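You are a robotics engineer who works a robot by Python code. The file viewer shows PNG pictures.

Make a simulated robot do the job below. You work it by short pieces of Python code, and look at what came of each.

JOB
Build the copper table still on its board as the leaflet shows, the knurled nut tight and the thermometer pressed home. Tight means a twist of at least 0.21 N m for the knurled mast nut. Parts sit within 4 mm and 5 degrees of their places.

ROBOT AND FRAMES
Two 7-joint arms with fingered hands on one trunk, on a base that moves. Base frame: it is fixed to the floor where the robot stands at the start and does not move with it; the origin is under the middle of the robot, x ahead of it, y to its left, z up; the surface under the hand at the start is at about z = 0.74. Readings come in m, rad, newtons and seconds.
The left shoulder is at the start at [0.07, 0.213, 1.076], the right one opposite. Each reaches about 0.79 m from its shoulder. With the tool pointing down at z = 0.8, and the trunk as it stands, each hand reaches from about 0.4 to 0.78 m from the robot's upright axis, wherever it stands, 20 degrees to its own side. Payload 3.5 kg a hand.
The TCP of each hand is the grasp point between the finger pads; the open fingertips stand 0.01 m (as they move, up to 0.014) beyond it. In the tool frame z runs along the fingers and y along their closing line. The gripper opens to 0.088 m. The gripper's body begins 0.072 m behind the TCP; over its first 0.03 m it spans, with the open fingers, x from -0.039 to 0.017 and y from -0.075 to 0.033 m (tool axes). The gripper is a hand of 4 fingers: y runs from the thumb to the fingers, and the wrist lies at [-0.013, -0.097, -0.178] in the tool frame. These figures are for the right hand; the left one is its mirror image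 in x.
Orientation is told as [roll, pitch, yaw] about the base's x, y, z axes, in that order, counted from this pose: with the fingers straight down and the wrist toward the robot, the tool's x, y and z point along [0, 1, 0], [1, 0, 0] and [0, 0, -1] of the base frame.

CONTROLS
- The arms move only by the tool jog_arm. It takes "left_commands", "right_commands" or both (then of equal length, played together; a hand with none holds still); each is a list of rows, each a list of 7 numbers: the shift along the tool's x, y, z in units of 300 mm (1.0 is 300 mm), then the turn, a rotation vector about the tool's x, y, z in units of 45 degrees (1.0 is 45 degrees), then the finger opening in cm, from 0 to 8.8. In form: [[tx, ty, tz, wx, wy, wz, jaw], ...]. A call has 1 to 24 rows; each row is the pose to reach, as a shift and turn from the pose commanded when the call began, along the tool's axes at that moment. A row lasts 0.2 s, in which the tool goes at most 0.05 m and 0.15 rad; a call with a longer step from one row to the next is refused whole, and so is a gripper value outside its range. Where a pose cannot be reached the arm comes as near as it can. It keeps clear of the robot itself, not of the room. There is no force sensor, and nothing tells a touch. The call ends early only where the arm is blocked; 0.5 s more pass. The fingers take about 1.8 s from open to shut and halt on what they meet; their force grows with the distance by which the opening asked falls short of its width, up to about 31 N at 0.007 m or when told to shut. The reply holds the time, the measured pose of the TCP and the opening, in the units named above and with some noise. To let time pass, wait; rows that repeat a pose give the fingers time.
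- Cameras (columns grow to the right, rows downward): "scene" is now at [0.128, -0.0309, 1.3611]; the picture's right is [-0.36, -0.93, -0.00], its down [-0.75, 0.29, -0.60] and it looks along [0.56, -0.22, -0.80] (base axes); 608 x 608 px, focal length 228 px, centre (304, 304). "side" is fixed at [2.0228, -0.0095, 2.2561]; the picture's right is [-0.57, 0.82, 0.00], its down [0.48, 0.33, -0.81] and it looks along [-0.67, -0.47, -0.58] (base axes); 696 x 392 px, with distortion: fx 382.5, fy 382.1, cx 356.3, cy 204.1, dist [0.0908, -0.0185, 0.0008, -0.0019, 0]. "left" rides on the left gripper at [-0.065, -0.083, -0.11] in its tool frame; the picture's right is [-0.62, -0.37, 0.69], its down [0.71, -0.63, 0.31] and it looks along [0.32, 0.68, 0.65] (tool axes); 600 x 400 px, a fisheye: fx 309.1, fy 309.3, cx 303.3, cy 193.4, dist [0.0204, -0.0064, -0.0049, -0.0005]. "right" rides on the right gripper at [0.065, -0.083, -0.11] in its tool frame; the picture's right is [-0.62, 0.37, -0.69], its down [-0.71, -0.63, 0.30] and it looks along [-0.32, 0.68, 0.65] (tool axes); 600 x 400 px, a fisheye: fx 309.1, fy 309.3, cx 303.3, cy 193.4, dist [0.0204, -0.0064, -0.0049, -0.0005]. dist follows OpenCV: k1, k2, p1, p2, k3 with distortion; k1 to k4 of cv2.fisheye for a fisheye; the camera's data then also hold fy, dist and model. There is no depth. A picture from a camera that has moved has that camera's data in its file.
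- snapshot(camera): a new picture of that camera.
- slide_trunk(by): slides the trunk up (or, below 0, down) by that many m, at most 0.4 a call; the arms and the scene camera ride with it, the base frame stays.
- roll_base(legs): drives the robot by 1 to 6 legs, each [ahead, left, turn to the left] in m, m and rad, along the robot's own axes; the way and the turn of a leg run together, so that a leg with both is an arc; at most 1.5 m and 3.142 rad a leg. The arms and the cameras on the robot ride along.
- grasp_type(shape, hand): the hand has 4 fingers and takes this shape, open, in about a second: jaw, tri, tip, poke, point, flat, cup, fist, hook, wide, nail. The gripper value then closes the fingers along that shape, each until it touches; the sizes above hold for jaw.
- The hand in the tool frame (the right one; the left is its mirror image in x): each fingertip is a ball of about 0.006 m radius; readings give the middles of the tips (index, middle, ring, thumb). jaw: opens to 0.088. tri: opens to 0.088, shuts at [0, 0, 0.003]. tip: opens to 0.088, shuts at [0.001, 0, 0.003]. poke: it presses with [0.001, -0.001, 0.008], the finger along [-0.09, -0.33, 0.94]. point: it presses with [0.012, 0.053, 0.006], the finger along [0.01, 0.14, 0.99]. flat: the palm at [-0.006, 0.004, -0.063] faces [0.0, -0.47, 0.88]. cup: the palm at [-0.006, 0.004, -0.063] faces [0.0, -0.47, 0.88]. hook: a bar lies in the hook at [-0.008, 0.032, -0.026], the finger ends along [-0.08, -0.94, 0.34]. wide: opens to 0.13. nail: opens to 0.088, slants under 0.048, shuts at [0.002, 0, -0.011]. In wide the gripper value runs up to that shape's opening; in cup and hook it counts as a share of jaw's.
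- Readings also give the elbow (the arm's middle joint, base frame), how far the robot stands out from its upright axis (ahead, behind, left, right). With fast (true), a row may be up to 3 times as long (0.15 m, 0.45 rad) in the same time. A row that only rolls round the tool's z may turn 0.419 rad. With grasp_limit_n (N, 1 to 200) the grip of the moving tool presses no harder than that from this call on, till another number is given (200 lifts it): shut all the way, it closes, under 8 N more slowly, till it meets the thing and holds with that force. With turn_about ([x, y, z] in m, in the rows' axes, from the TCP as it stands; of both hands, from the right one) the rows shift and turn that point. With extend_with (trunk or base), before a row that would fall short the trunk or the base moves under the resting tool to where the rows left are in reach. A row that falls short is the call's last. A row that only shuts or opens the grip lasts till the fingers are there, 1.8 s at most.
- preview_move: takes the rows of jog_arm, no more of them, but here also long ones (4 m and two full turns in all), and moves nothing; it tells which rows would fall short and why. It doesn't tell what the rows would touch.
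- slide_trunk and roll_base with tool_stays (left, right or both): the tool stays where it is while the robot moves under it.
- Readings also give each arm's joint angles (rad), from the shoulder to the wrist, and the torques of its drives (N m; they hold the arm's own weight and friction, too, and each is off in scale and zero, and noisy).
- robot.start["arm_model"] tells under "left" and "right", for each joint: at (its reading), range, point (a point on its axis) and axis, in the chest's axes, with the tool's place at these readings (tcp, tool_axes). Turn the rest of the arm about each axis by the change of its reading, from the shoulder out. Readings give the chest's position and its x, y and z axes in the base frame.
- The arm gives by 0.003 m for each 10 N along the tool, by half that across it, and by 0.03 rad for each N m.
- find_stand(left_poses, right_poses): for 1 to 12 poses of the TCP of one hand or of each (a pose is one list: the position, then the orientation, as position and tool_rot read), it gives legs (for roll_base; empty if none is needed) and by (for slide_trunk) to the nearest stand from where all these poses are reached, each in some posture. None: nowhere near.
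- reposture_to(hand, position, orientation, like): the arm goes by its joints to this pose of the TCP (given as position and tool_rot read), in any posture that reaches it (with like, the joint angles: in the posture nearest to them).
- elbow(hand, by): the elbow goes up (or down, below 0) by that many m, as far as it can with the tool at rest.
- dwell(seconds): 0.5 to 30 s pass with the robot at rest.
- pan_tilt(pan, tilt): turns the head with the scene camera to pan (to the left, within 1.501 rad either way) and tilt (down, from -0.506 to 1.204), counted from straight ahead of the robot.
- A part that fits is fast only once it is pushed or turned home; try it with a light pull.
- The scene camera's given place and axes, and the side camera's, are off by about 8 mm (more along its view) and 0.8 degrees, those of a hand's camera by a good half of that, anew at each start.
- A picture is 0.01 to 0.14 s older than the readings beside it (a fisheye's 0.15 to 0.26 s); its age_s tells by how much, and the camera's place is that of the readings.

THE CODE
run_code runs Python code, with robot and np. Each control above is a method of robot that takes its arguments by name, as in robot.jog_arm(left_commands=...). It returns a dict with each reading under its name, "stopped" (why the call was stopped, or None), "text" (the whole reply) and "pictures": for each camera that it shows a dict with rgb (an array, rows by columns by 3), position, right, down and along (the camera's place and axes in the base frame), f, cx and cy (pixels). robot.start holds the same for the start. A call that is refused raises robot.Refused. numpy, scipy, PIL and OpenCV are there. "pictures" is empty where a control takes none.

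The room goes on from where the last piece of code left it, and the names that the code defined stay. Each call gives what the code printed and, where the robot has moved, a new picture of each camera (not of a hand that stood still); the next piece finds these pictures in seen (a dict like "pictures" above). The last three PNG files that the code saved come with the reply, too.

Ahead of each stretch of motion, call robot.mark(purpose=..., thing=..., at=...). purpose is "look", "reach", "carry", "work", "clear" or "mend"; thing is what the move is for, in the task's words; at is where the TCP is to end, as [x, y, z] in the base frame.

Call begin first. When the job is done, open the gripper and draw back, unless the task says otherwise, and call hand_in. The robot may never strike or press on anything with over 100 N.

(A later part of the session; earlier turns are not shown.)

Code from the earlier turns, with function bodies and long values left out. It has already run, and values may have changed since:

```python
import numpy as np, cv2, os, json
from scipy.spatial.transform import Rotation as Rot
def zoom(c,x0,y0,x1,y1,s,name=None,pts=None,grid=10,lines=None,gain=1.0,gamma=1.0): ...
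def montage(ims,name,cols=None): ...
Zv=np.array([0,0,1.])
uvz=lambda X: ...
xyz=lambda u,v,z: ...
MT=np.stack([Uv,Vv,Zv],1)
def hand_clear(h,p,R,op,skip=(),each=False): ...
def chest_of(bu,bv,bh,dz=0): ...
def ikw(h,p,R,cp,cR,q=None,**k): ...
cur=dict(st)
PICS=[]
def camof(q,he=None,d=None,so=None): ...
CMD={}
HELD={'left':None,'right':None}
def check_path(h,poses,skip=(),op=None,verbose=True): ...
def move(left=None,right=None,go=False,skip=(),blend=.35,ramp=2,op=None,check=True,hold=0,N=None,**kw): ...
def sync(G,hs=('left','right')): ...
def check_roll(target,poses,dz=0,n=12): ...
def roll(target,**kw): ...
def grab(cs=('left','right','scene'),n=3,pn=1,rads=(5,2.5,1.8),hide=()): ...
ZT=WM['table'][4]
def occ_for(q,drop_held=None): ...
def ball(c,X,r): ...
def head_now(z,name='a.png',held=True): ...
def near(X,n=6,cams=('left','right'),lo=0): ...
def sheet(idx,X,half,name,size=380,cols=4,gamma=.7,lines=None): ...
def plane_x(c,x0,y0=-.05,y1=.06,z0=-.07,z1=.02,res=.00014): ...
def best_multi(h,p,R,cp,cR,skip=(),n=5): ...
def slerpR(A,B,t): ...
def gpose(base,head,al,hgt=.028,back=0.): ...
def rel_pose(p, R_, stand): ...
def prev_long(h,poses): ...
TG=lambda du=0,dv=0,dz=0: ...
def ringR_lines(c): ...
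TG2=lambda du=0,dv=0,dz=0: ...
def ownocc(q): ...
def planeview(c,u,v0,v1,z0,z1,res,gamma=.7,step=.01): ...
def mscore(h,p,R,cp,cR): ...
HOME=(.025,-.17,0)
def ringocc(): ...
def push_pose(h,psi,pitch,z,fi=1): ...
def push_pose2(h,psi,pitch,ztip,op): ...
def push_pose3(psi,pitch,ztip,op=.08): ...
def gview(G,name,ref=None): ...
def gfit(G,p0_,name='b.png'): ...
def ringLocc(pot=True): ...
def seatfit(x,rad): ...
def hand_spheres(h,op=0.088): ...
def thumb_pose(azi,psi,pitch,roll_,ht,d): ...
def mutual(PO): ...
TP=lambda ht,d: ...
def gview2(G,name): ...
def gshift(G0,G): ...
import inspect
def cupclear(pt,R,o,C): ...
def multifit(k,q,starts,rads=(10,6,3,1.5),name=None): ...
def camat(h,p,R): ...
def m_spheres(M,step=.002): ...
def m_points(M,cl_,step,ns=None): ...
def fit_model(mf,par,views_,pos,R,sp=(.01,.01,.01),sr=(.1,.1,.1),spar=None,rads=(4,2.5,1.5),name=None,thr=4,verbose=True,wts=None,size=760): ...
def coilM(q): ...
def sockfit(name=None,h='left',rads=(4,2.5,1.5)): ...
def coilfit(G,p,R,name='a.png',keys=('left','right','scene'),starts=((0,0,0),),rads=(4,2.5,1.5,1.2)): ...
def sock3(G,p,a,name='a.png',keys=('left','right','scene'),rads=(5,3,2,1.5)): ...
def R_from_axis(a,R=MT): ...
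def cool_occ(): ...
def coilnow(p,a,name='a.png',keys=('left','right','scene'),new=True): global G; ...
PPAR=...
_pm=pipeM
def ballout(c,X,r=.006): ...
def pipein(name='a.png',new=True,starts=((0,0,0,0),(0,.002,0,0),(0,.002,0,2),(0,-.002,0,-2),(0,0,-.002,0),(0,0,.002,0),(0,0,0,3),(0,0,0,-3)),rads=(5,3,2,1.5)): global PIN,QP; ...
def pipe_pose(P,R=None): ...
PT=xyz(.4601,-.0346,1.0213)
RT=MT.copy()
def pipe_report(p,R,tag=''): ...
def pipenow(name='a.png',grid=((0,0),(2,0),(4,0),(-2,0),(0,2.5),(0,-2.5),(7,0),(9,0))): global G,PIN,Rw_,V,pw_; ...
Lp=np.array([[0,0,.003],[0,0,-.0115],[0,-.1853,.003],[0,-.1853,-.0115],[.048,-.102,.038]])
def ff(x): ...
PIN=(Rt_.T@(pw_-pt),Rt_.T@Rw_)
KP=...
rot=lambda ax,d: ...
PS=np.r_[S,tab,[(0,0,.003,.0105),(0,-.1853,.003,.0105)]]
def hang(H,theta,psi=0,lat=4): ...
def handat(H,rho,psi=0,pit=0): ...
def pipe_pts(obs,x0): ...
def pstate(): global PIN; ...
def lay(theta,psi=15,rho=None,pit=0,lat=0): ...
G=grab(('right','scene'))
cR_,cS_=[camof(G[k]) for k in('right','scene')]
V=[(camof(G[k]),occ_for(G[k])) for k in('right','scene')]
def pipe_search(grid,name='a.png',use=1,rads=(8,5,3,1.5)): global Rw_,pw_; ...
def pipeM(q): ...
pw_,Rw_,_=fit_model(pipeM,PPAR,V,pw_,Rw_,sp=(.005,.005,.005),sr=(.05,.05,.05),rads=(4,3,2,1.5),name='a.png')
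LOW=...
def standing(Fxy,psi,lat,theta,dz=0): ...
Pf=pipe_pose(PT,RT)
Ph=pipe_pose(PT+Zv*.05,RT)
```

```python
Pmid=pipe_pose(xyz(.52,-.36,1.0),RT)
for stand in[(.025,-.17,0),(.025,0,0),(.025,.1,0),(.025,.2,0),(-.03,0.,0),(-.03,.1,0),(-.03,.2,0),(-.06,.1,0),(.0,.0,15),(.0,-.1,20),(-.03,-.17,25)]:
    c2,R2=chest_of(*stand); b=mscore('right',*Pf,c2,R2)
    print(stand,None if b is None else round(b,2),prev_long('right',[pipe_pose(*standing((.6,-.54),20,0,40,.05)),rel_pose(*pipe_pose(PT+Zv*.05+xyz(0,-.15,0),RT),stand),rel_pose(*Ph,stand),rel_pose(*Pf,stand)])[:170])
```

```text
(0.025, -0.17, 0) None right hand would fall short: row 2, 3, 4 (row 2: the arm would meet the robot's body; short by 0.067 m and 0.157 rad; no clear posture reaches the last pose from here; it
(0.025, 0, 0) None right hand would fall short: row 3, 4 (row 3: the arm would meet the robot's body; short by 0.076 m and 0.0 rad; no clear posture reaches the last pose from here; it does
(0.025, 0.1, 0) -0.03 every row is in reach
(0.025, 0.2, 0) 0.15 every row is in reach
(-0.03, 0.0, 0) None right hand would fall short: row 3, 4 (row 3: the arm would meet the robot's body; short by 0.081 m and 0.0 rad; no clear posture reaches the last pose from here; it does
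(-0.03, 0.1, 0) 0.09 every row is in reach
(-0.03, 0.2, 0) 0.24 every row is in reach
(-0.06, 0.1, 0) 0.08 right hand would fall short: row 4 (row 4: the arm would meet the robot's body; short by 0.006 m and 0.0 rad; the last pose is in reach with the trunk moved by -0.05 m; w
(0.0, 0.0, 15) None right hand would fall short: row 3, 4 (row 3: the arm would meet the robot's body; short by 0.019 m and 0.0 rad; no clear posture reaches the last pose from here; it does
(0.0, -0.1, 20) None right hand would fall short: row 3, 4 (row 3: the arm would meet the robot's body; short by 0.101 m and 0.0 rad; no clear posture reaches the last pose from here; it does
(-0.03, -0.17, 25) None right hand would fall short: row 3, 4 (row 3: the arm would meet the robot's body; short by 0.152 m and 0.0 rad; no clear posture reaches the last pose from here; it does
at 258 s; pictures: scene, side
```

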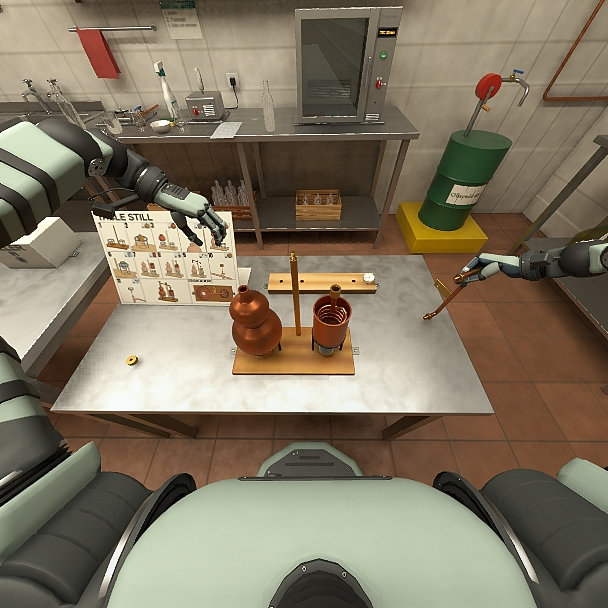

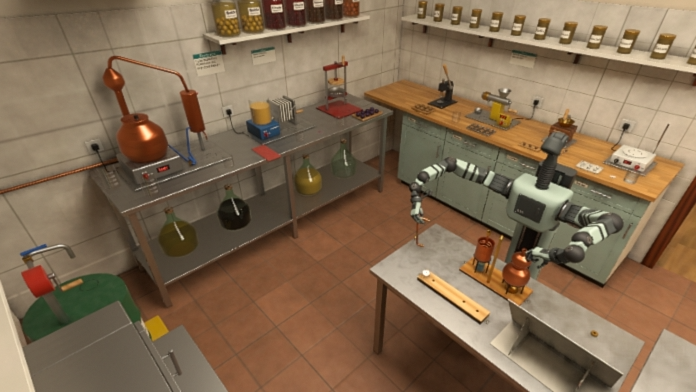

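```python
HELD['right']=np.c_[PIN[0]+PS[:,:3]@PIN[1].T,PS[:,3]]; PIN0=PIN
W=[pipe_pose(*standing((.555+.045*t,-.535-.005*t),23.5+2*t,-2.5*(1-t),87-62*t,.022-.012*t))+(0,.35) for t in(.25,.5,.75,1)]
PO=move(right=W,hold=2,op=.005,ramp=3)
r=move(right=W,hold=2,op=.005,ramp=3,go=True)
G=grab(('right','scene')); cR_,cS_=[camof(G[k]) for k in('right','scene')]; print(cur['right_fingertips'])
V=[(camof(G[k]),occ_for(G[k])) for k in('right','scene')]
pipe_search([(a,b,c_) for a in(0,3,7,12) for b,c_ in((0,0),(5,0),(-5,0))],use=2)
```

```text
right 18 rows; hand (0.067, 'cooler', 15) arm (0.112, 'cooler', 17) held (0.012, 'table', 14) ikerr 0.0000 margin 0.32 [ 2.1   0.8   0.82  2.19  0.97  0.8  -0.64]
preview: every row is in reach
right 18 rows; hand (0.067, 'cooler', 15) arm (0.112, 'cooler', 17) held (0.012, 'table', 14) ikerr 0.0000 margin 0.32 [ 2.1   0.8   0.82  2.19  0.97  0.8  -0.64]
right at [ 0.5385 -0.4214  0.8496] read-cmd mm [-0.3  1.2 -0.8] mrad [-3.  3.  2.] w 0.0002 t 262.3
NOTE ["right joints allow a turn about the tool's z of: [0.0, -3.142]"]
[(57, 0.12), (207, 0.12)]
{'right': [-1.3, -1.2, -0.3, 0.7, -0.0, -0.4], 'scene': [-0.1, -0.2, 0.1, -0.1, -0.2, 0.1]}
[[0.0063, 0.0026, 0.0021], [-0.0088, -0.0057, -0.0014], [-0.0214, -0.0031, -0.0558], [0.0, 0.0051, -0.0009]]
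[254, 232, 232, 184, 183, 181, 173, 150, 144, 142, 118, 115]
  fit n [439, 23] good 256 med 0.45 px sd mm [0.4 0.2 0.2] deg [0.  0.2 0.1]
psi,lat,theta [23.8  0.9 31.6] down in pipe frame [ 0.015 -0.523 -0.852] in hand [62.1 11.8 11.5]
well top [ 0.5495 -0.4187  0.9032] tool [-21.4  20.1 -46.7]
junction [ 0.5428 -0.4047  0.8686] tool [  5.2  10.4 -21.5]
bend [ 0.5557 -0.4338  0.8725] tool [-24.6  17.3 -12.2]
old pinch [ 0.5678 -0.4625  0.8468] tool [-42.8  18.4  23.8]
tabL [ 0.5728 -0.4743  0.8314] tool [-48.6  17.9  43. ]
hole [ 0.6211 -0.4652  0.8239] tool [-43.8  64.9  58.5]
tab end [ 0.6321 -0.4603  0.8237] tool [-40.8  76.4  59.8]
elbow [ 0.6012 -0.5408  0.7753] tool [-92.3  20.9 123.4]
Rtip [ 0.5937 -0.5253  0.7372] tool [-62.8  10.3 151. ]
Ltip [ 0.5314 -0.3802  0.8341] tool [42.2 -1.4 -1.2]
com [ 0.5722 -0.4656  0.8294] tool [-39.8  18.8  41.7]
at 262 s; pictures: scene, right, side, a.png
```

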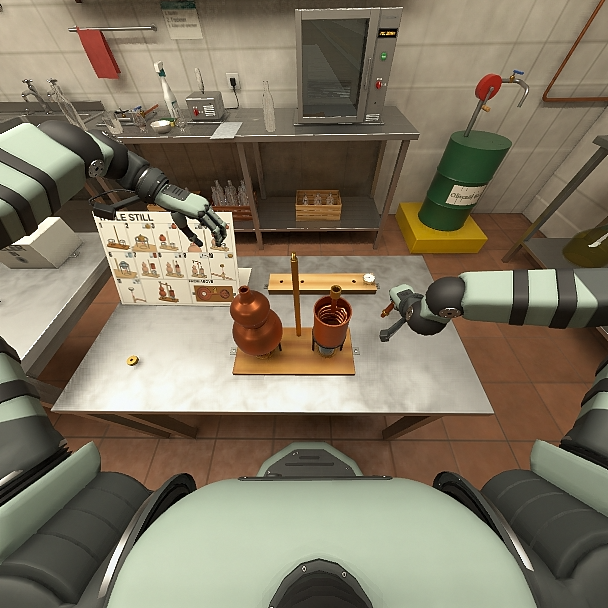

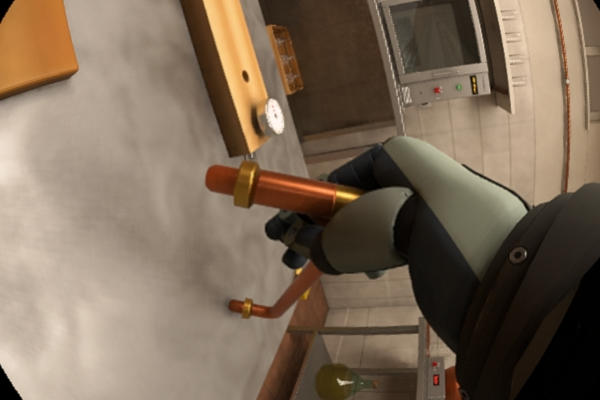

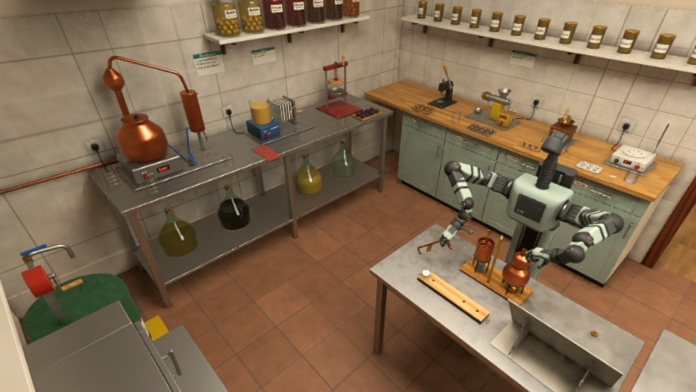

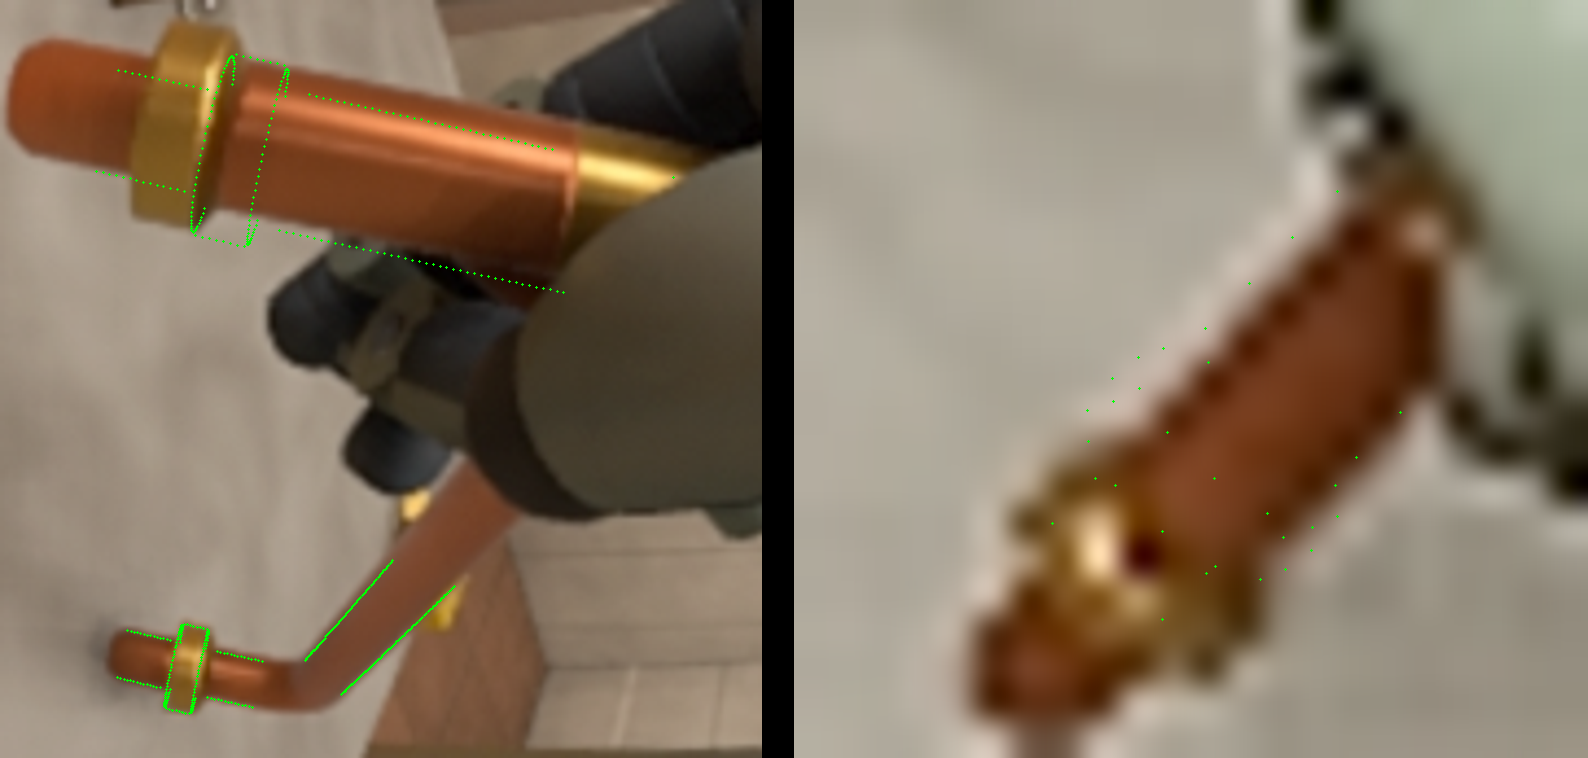

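```python
pw_,Rw_=pipe_pts([(cR_,Lp[0],(246.5,185)),(cR_,Lp[1],(209,178)),(cR_,Lp[2],(247,309)),(cR_,Lp[3],(231,305.5)),(cS_,Lp[0],(386,311))],np.r_[pw_,Rot.from_matrix(MT.T@Rw_).as_rotvec()])
pw_,Rw_,_=fit_model(pipeM,PPAR,V,pw_,Rw_,sp=(.005,.005,.005),sr=(.05,.05,.05),rads=(4,3,2,1.5),name='a.png'); pstate(); print('lowest',(pw_+LOW@Rw_.T)[:,2].min()-ZT)
```

```text
[-0.7 -0.3  1.1  0.3 -0.3 -0.3  0.2  0.3 -0.6  2.7]
  fit n [641, 31] good 413 med 0.36 px sd mm [0.2 0.1 0.1] deg [0.  0.1 0. ]
psi,lat,theta [25.5  1.  30.1] down in pipe frame [ 0.018 -0.501 -0.865] in hand [60.7 11.8 13.5]
well top [ 0.5376 -0.4084  0.9067] tool [-11.7  11.5 -56.2]
junction [ 0.5308 -0.3956  0.8717] tool [ 14.1   1.4 -30.4]
bend [ 0.5445 -0.4241  0.8764] tool [-15.7   9.3 -21.7]
old pinch [ 0.5578 -0.453   0.8515] tool [-34.6  11.5  13.9]
tabL [ 0.5632 -0.4651  0.8365] tool [-40.8  11.5  32.9]
hole [ 0.6113 -0.4546  0.8291] tool [-34.8  58.6  47.8]
tab end [ 0.6221 -0.4494  0.8289] tool [-31.4  70.1  48.9]
elbow [ 0.5941 -0.532   0.7823] tool [-86.   17.3 112.4]
Rtip [ 0.5865 -0.5177  0.7437] tool [-57.3   6.1 140.8]
Ltip [ 0.5189 -0.3723  0.8365] tool [ 50.2 -11.3  -9.1]
com [ 0.5624 -0.4564  0.8343] tool [-31.9  12.1  31.9]
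lowest 0.0004673899203969656
at 262 s; pictures: a.png
```

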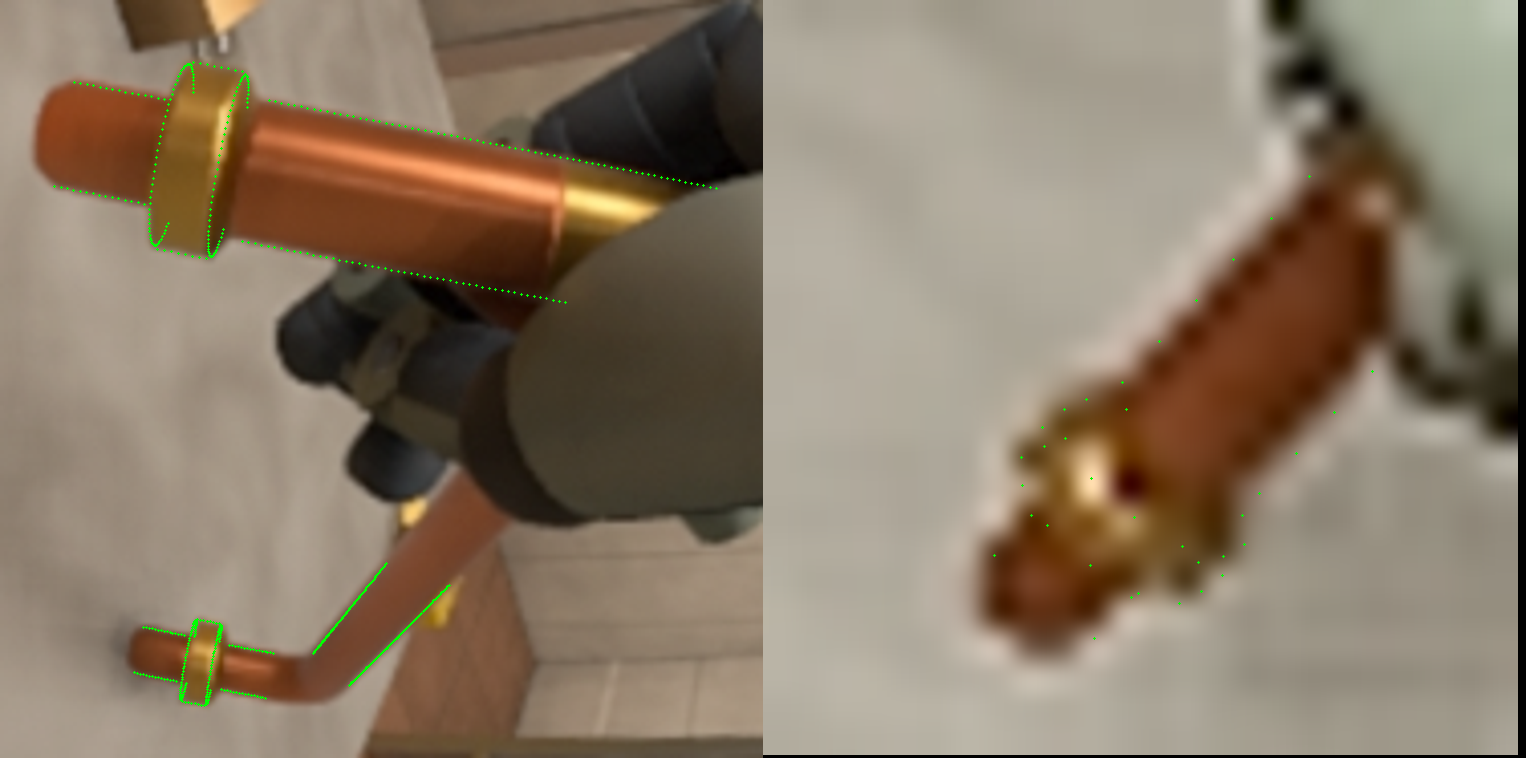

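```python
sync(G,('right',)); HELD['right']=np.c_[PIN[0]+PS[:,:3]@PIN[1].T,PS[:,3]]
Ft=uvz(pw_+Rw_@np.array([0,-.1853,-.008]))[:2]; print(Ft)
W=[pipe_pose(*standing(Ft+[.012,-.012],26,1,17,.013))+(0,.2)]
r=move(right=W,hold=3,op=.005,N=6,go=True)
G=grab(('right','scene')); cR_,cS_=[camof(G[k]) for k in('right','scene')]; print(cur['right_fingertips'])
V=[(camof(G[k]),occ_for(G[k])) for k in('right','scene')]
montage([zoom(camof(g),180,140,400,340,3.4,grid=10,gamma=.7) for g in(PICS[-4],G['right'])],'b.png',2)
```

```text
sync right [ 0.2  2.4 -0.5] [1. 1. 4.]
[ 0.58731274 -0.51927417]
right 9 rows; hand (0.054, 'cooler', 5) arm (0.07, 'cooler', 8) held (0.003, 'table', 0) ikerr 0.0000 margin 0.27 [ 2.06  0.4   0.63  2.16  1.16  0.96 -0.21]
right at [ 0.5405 -0.4135  0.8334] read-cmd mm [ 0.7 -1.6 -0.4] mrad [ 0.  4. -5.] w 0.0002 t 264.6
NOTE ["right joints allow a turn about the tool's z of: [0.0, 0.0]"]
[(38, 0.18), (205, 0.13)]
{'right': [-0.2, -1.1, -0.6, 0.7, 0.8, 1.0], 'scene': [-0.1, -0.0, -0.1, -0.1, -0.1, 0.2]}
[[0.0074, 0.0, 0.0019], [-0.0075, -0.0056, -0.0015], [-0.0214, -0.0031, -0.0558], [-0.0001, 0.0078, -0.0024]]
at 265 s; pictures: scene, right, side, b.png
```

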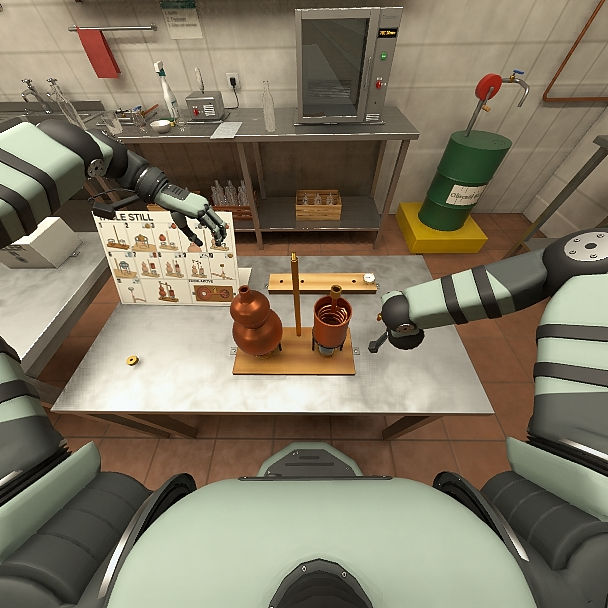

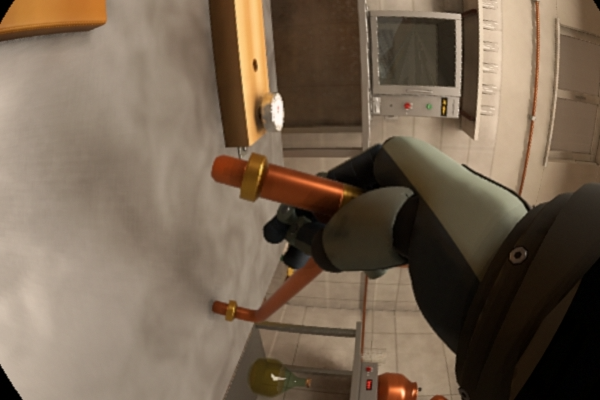

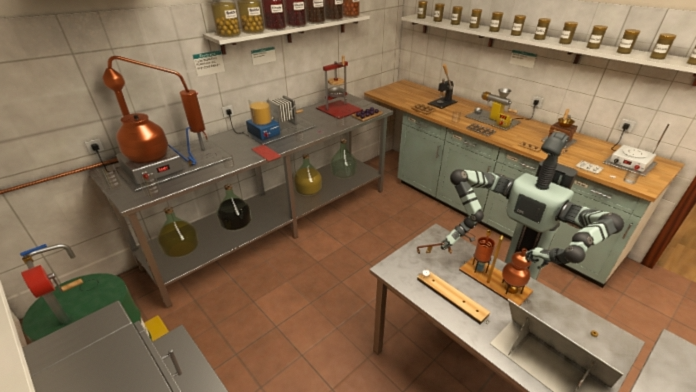

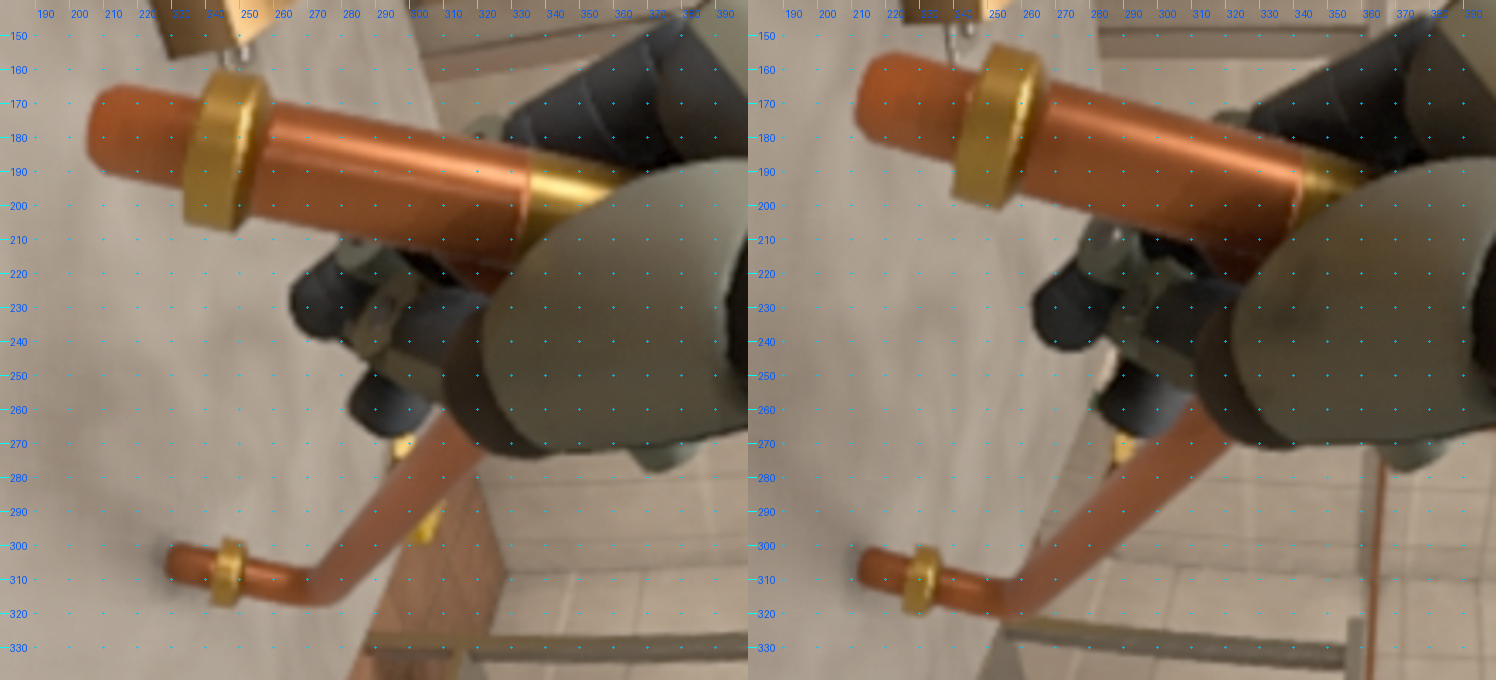

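```python
import inspect, time
print(KP, LOW.shape if hasattr(LOW,'shape') else LOW)
print(list(G.keys()))
zoom(cR_,0,0,600,400,2.4,'a.png',grid=50,gamma=.8)
```

```text
{'well top': (0, 0, 0.0696), 'junction': (0, -0.005, 0.032), 'bend': (0, -0.03, 0.052), 'old pinch': array([ 0.        , -0.07      ,  0.04635999]), 'tabL': (0, -0.089, 0.04), 'hole': (0.048, -0.102, 0.04), 'tab end': (0.06, -0.102, 0.04), 'elbow': (0, -0.18, 0.03), 'Rtip': (0, -0.1853, -0.0115), 'Ltip': (0, 0, -0.0115), 'com': (0.003, -0.083, 0.034)} (194, 3)
['right', 'scene']
at 265 s; pictures: a.png
```

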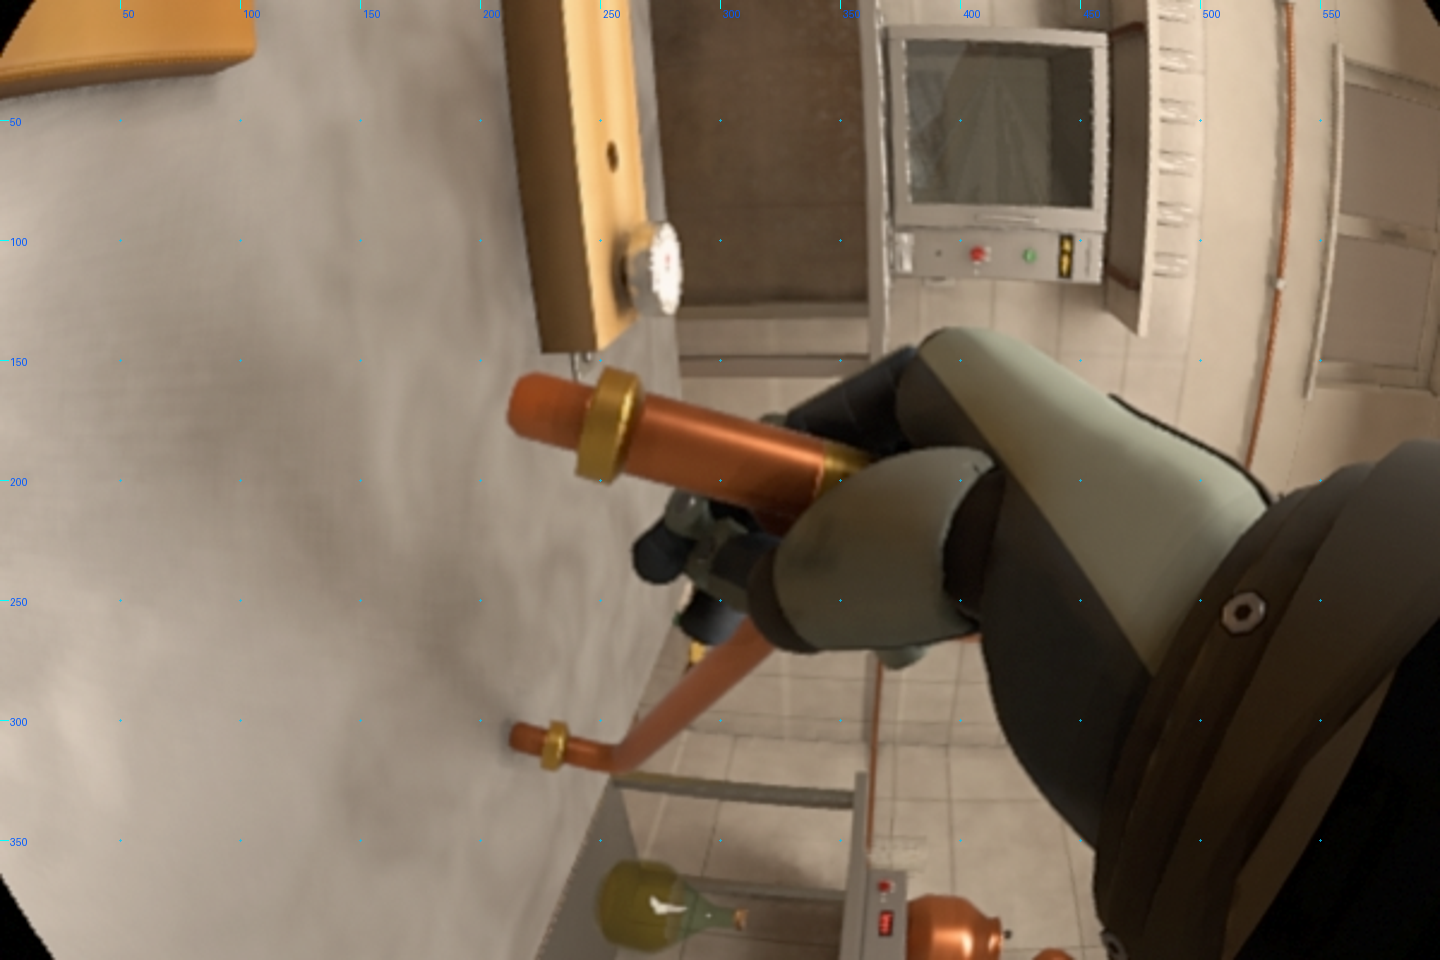

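```python
G=grab(('right','scene','left'))
cR_=camof(G['right']); cS_=camof(G['scene'])
V=[(camof(G[k]),occ_for(G[k])) for k in('right','scene')]
obs=[(cR_,(0,0,.0035),(253.5,176)),(cR_,(0,0,-.0115),(214,167)),(cR_,(0,-.1853,.0035),(231,310)),(cR_,(0,-.1853,-.0115),(213,306))]
x0=np.r_[pw_,Rot.from_matrix(MT.T@Rw_).as_rotvec()]
p_,R_=pipe_pts(obs,x0)
print(uvz(p_),Rot.from_matrix(MT.T@R_).as_euler('ZYX',degrees=True))
print(uvz(pw_),Rot.from_matrix(MT.T@Rw_).as_euler('ZYX',degrees=True))
o=fit_model(pipeM,PPAR,V,pw_,Rw_,sp=(.008,.008,.008),sr=(.1,.1,.1),rads=(8,5,3,1.5),name='a.png')
print(uvz(o[0]),Rot.from_matrix(MT.T@o[1]).as_euler('ZYX',degrees=True))
zoom(cS_,250,200,520,470,5,'b.png',grid=20,gamma=.8)
```

```text
[(38, 0.19), (205, 0.12), (149, 0.09)]
{'right': [-0.2, -1.1, -0.6, 0.7, 0.8, 1.0], 'scene': [-0.1, -0.0, -0.1, -0.1, -0.2, 0.2], 'left': [-0.2, 0.2, -0.6, -0.2, 0.3, 0.2]}
[ 0.1  0.1 -0.1 -0.1 -0.7 -0.2  0.7  0.2]
[ 0.51116361 -0.36540551  0.82935509] [25.89149398  2.6862043  22.33484315]
[ 0.52156996 -0.37740553  0.84648285] [25.52206849  1.03245809 30.07107801]
  fit n [290, 6] good 158 med 0.45 px sd mm [0.5 0.4 0.1] deg [0.  0.2 0.1]
[ 0.53661799 -0.38469941  0.84148542] [27.51286821 11.24277096 30.0661206 ]
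at 265 s; pictures: a.png, b.png
```

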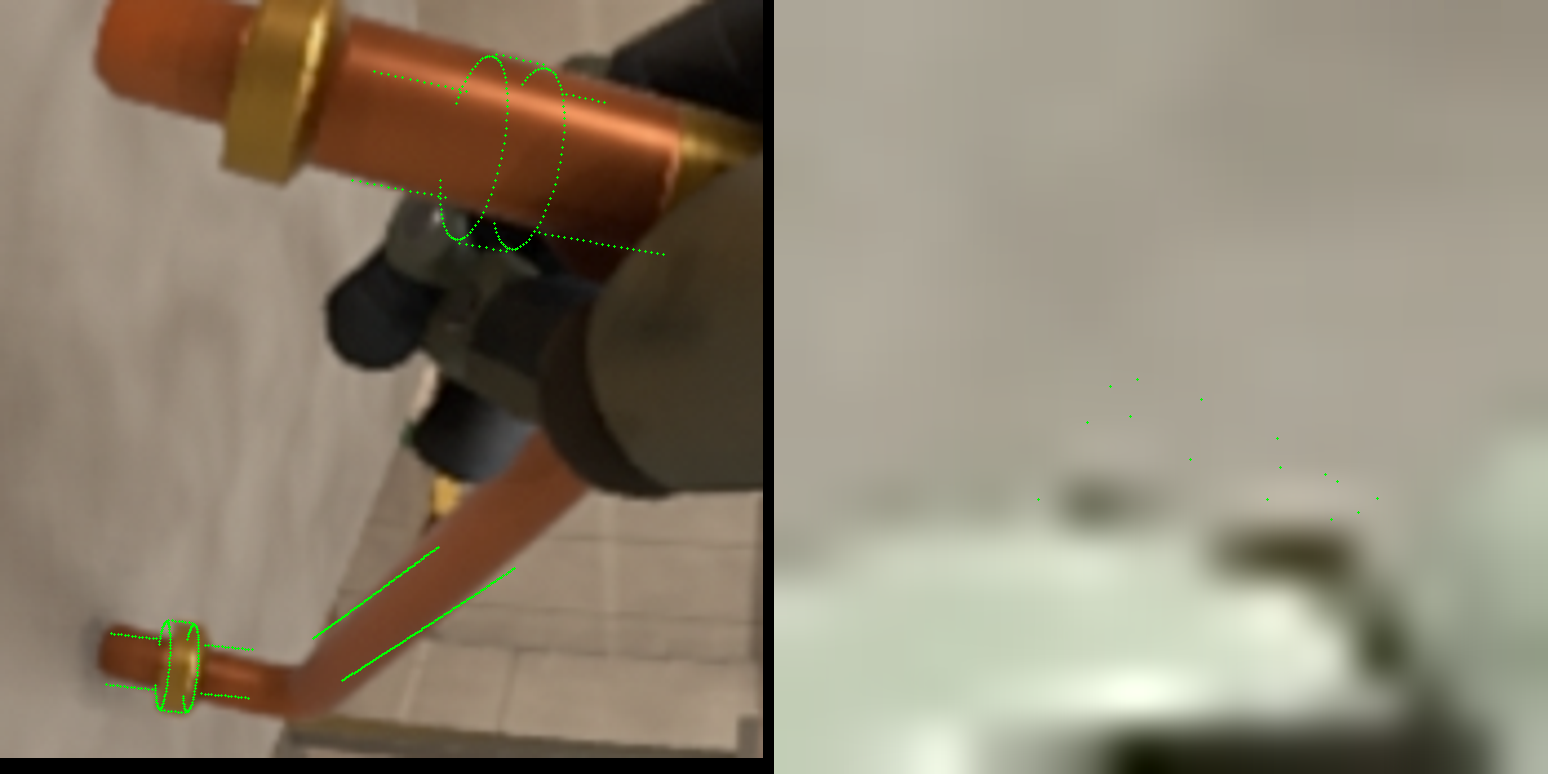

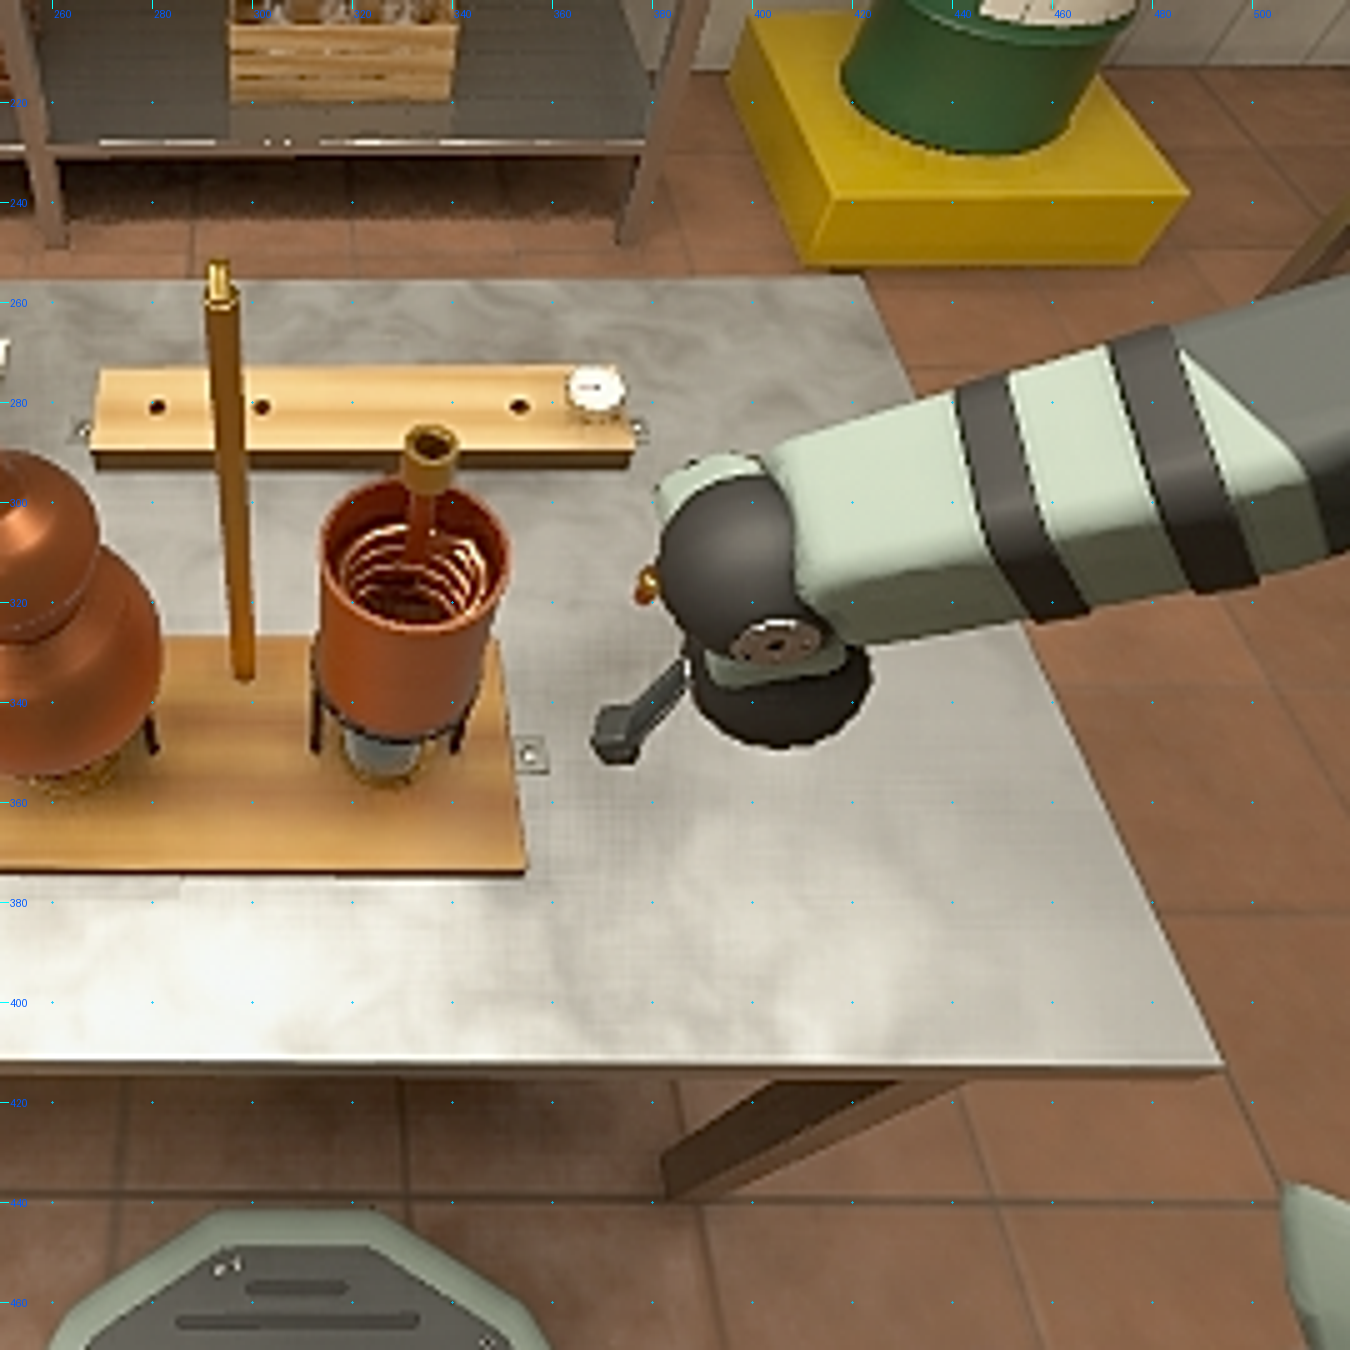

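```python
obs.append((cS_,(0,0,-.0115),(378.3,319.3)))
p_,R_=pipe_pts(obs,x0)
print(uvz(p_),Rot.from_matrix(MT.T@R_).as_euler('ZYX',degrees=True))
pw_,Rw_,_=fit_model(pipeM,PPAR,V,p_,R_,sp=(.005,.005,.005),sr=(.05,.05,.05),rads=(3,2,1.5),name='a.png')
pstate(); sync(G,('right',))
print(cur['right_fingertips'],cur['right_gripper_width'], cur['right_joint angles'])
print('hand axes in uvz',np.round(MT.T@CMD['right'][1],2))
print('pipe low', (pw_+LOW@Rw_.T)[:,2].min()-ZT)
print(PPAR)
```

```text
[-0.8 -0.2  1.1  0.2 -0.8 -0.2  0.8  0.2 -0.8  2. ]
[ 0.51667109 -0.36757122  0.82678993] [25.06302304  2.96634376 22.1856176 ]
  fit n [661] good 450 med 0.30 px sd mm [0.2 0.1 0.1] deg [0.  0.1 0. ]
psi,lat,theta [23.4  1.4 22.1] down in pipe frame [ 0.024 -0.377 -0.926] in hand [65.4 13.2 10.6]
well top [ 0.5349 -0.3941  0.8887] tool [-14.4  12.4 -56.2]
junction [ 0.5303 -0.3857  0.852 ] tool [ 13.7   2.2 -32.8]
bend [ 0.5427 -0.4138  0.8611] tool [-15.7   8.5 -21.7]
old pinch [ 0.5561 -0.4461  0.8408] tool [-31.9   8.1  15.3]
tabL [ 0.5618 -0.4602  0.8277] tool [-36.7   6.9  34.7]
hole [ 0.6105 -0.4522  0.8217] tool [-31.4  53.4  51.6]
tab end [ 0.6216 -0.4475  0.8214] tool [-28.4  64.9  53. ]
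elbow [ 0.5928 -0.5345  0.7842] tool [-76.    6.8 117.4]
Rtip [ 0.5876 -0.525   0.7437] tool [-44.9  -4.5 143. ]
Ltip [ 0.5211 -0.3668  0.8136] tool [ 51.8 -10.  -15. ]
com [ 0.5614 -0.4518  0.8243] tool [-27.9   7.9  33. ]
sync right [-0.1 -0.8 -0.3] [ 1.  3. -3.]
[[0.0074, 0.0, 0.0019], [-0.0075, -0.0056, -0.0015], [-0.0214, -0.0031, -0.0558], [-0.0001, 0.0078, -0.0024]] 0.0002 [2.009, 0.48, 0.745, 2.169, 1.269, 0.981, -0.236]
hand axes in uvz [[-0.1   0.94  0.33]
 [ 0.82  0.26 -0.51]
 [-0.56  0.22 -0.79]]
pipe low 0.0009153397590101475
[ 0.18526111  0.0073491   0.0695579   0.0509344   0.03290585  0.00532131
  0.04146196 -0.10205129  0.048       0.005       0.01291068  0.0604317
  0.01011325  0.01020906  0.0115      0.0115      0.0055      0.0055    ]
at 265 s; pictures: a.png
```

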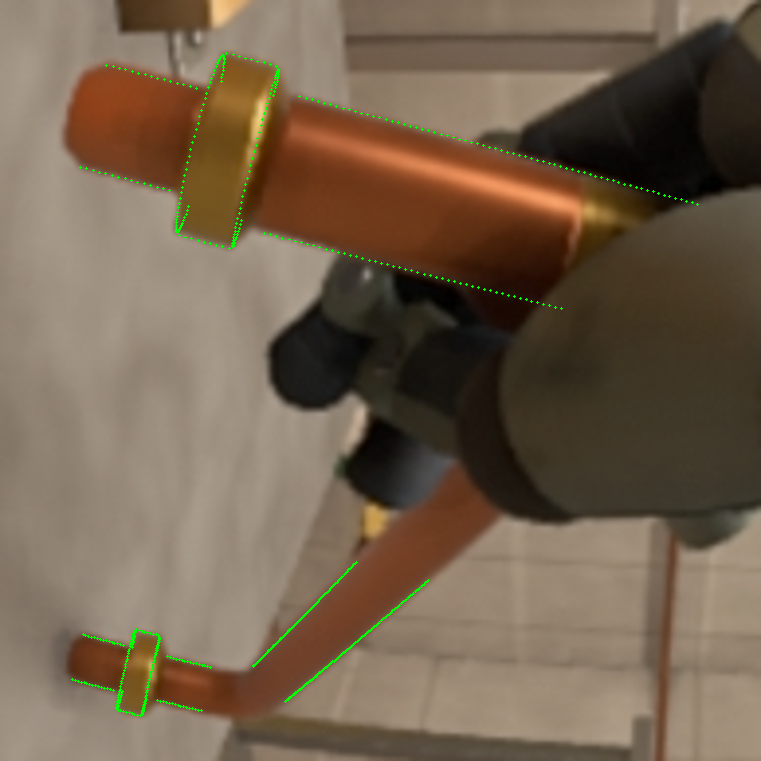

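```python
p0h,R0h=CMD['right']; Tp=np.array([-.008,.008,-.010]); Lq=PIN[1].T@(Tp-PIN[0]); print('pivot local',Lq)
e0=Rot.from_matrix(MT.T@Rw_).as_euler('ZYX',degrees=True); F0=uvz(pw_+Rw_@[0,-.1853,-.008])[:2]; print(e0,F0)
# lat of the tripod state
TAB=np.array([[.0604,y,z] for y in(-.089,-.115) for z in(.0375,.0415)])
for lat in (36,38,40,42,44):
    R=rot([0,1,0],lat); S=LOW[LOW[:,2]<.01]; print(lat,'tab end above stubs mm',round(((TAB@R.T)[:,2].min()-(S@R.T)[:,2].min())*1000,1))
def laypath(latE=38,back=28,n=12,roll=0,dpsi=0,dF=(0,0)):
    out=[]; pA,RA=standing(F0,*e0); off=pw_-pA
    for s in np.linspace(0,1,n+1)[1:]:
        t=s**1.5; psi=e0[0]+dpsi*s; p,R=standing(F0+np.array(dF)*s,psi,e0[1]+(latE-e0[1])*t,e0[2]*(1-s)); ax=MT@rot([0,0,1],psi)
        Rh=rot(ax[:,1],back*t)@rot(ax[:,0],roll*s)@rot([0,0,1],dpsi*s)@R0h
        out.append((p+off*(1-s)+R@Lq-Rh@Tp,Rh,0.,p,R))
    return out
HELD['right']=None
for back,roll in((28,0),(35,0),(22,0),(28,8),(35,8)):
    Lp_=laypath(back=back,roll=roll); print(back,roll,np.round(uvz(Lp_[-1][0]),4),np.round(MT.T@Lp_[-1][1][:,2],2))
    check_path('right',[l[:3] for l in Lp_]); print('   ',prev_long('right',[l[:2] for l in Lp_]))
    p,R=Lp_[-1][3:]; ph,Rh=Lp_[-1][:2]
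    print('   ',{k:np.round(Rh.T@(p+R@KP[k]-ph)*1000).tolist() for k in('well top','junction','bend','old pinch','tabL')})
print(np.round(hand_spheres('right',0.0)*1000,1).tolist())
```

```text
pivot local [ 0.00287766 -0.03593982  0.0396744 ]
[23.35754469  1.3747624  22.14780861] [ 0.58822675 -0.5261911 ]
36 tab end above stubs mm 7.5
38 tab end above stubs mm 4.9
40 tab end above stubs mm 2.3
42 tab end above stubs mm -0.4
44 tab end above stubs mm -3.0
28 0 [ 0.5474 -0.3796  0.7718] [-0.02 -0.66 -0.75]
right 12 rows; hand (-0.002, 'cooler', 11) arm (-0.011, 'cooler', 11) held (9.0,) ikerr 0.0000 margin 0.24 [ 1.95  0.16  0.67  1.76  1.08  0.38 -0.58]
    every row is in reach
    {'well top': [4.0, 12.0, -55.0], 'junction': [19.0, -2.0, -23.0], 'bend': [-11.0, 9.0, -24.0], 'old pinch': [-39.0, 12.0, 5.0], 'tabL': [-51.0, 12.0, 21.0]}
35 0 [ 0.5464 -0.3801  0.7732] [-0.11 -0.7  -0.71]
right 12 rows; hand (-0.006, 'ringR', 11) arm (-0.014, 'coil', 11) held (9.0,) ikerr 0.0000 margin 0.24 [ 1.94  0.12  0.68  1.67  1.11  0.24 -0.69]
    every row is in reach
    {'well top': [3.0, 9.0, -56.0], 'junction': [20.0, -1.0, -23.0], 'bend': [-11.0, 8.0, -24.0], 'old pinch': [-39.0, 12.0, 5.0], 'tabL': [-51.0, 12.0, 21.0]}
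22 0 [ 0.5485 -0.3791  0.7707] [ 0.05 -0.63 -0.77]
right 12 rows; hand (0.005, 'cooler', 11) arm (-0.008, 'cooler', 11) held (9.0,) ikerr 0.0000 margin 0.24 [ 1.94  0.18  0.66  1.83  1.07  0.51 -0.49]
    every row is in reach
    {'well top': [5.0, 15.0, -54.0], 'junction': [19.0, -2.0, -24.0], 'bend': [-10.0, 11.0, -24.0], 'old pinch': [-39.0, 13.0, 5.0], 'tabL': [-51.0, 13.0, 21.0]}
28 8 [ 0.5468 -0.3777  0.7721] [-0.1  -0.57 -0.82]
right 12 rows; hand (-0.002, 'cooler', 11) arm (0.011, 'cooler', 11) held (9.0,) ikerr 0.0000 margin 0.26 [ 1.95  0.25  0.73  1.74  1.05  0.31 -0.62]
    every row is in reach
    {'well top': [10.0, 11.0, -53.0], 'junction': [21.0, -2.0, -19.0], 'bend': [-9.0, 9.0, -24.0], 'old pinch': [-41.0, 13.0, 0.0], 'tabL': [-55.0, 14.0, 15.0]}
35 8 [ 0.5458 -0.3782  0.7735] [-0.19 -0.61 -0.77]
right 12 rows; hand (-0.007, 'cooler', 11) arm (0.006, 'coil', 11) held (9.0,) ikerr 0.0000 margin 0.26 [ 1.93  0.2   0.73  1.63  1.09  0.16 -0.71]
    every row is in reach
    {'well top': [9.0, 7.0, -54.0], 'junction': [21.0, -2.0, -19.0], 'bend': [-9.0, 7.0, -24.0], 'old pinch': [-41.0, 12.0, 0.0], 'tabL': [-55.0, 14.0, 15.0]}
[[8.0, 19.0, -62.0, 8.5], [7.7, 20.3, -54.8, 8.2], [7.3, 21.6, -47.6, 7.9], [7.0, 22.9, -40.4, 7.6], [6.7, 24.2, -33.2, 7.3], [6.4, 25.5, -26.0, 7.0], [5.9, 22.8, -19.7, 6.7], [5.4, 20.2, -13.3, 6.5], [5.0, 17.5, -7.0, 6.2], [5.0, 11.8, -2.0, 6.1], [5.0, 6.0, 3.0, 6.0], [-10.0, 19.0, -62.0, 8.5], [-9.9, 20.3, -54.8, 8.2], [-9.8, 21.6, -47.6, 7.9], [-9.7, 22.9, -40.4, 7.6], [-9.6, 24.2, -33.2, 7.3], [-9.4, 25.5, -26.0, 7.0], [-9.3, 22.8, -19.7, 6.7], [-9.2, 20.2, -13.3, 6.5], [-9.0, 17.5, -7.0, 6.2], [-9.0, 11.8, -2.0, 6.1], [-9.0, 6.0, 3.0, 6.0], [-28.0, 19.0, -62.0, 8.5], [-27.3, 20.4, -56.0, 8.2], [-26.6, 21.8, -50.0, 7.9], [-25.9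, 23.2, -44.0, 7.6], [-25.2, 24.6, -38.0, 7.3], [-24.5, 26.0, -32.0, 7.0], [-23.3, 18.3, -32.0, 6.7], [-22.2, 10.7, -32.0, 6.5], [-21.0, 3.0, -32.0, 6.2], [-21.0, -0.5, -39.5, 6.1], [-21.0, -4.0, -47.0, 6.0], [0.0, -14.0, -72.0, 16.0], [0.5, -16.6, -63.8, 14.4], [1.0, -19.2, -55.5, 12.8], [1.5, -21.9, -47.2, 11.1], [2.0, -24.5, -39.0, 9.5], [1.8, -22.9, -32.2, 7.8], [1.5, -21.2, -25.5, 7.5], [1.2, -19.6, -18.8, 7.2], [1.0, -18.0, -12.0, 7.0], [0.5, -12.0, -5.0, 6.6], [0.0, -6.0, 2.0, 6.2], [-24.0, 16.0, -68.0, 13.0], [-24.0, 0.7, -78.7, 15.3], [-24.0, -14.7, -89.3, 17.7], [-24.0, -30.0, -100.0, 20.0], [-10.0, 16.0, -68.0, 13.0], [-10.0, 0.7, -78.7, 15.3], [-10.0, -14.7, -89.3, 17.7], [-10.0, -30.0, -100.0, 20.0], [4.0, 16.0, -68.0, 13.0], [4.0, 0.7, -78.7, 15.3], [4.0, -14.7, -89.3, 17.7], [4.0, -30.0, -100.0, 20.0], [-13.0, -48.0, -113.0, 33.0], [-13.0, -60.2, -129.2, 33.8], [-13.0, -72.5, -145.5, 34.5], [-13.0, -84.8, -161.8, 35.2], [-13.0, -97.0, -178.0, 36.0], [66.9, -87.1, -113.9, 16.0], [69.5, -92.5, -119.1, 17.0], [15.0, -56.0, -116.0, 9.0], [28.5, -64.8, -116.4, 9.0], [41.9, -73.6, -116.9, 9.0], [55.4, -82.4, -117.4, 9.0], [68.8, -91.2, -117.8, 9.0]]
at 265 s; pictures: scene, side
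```

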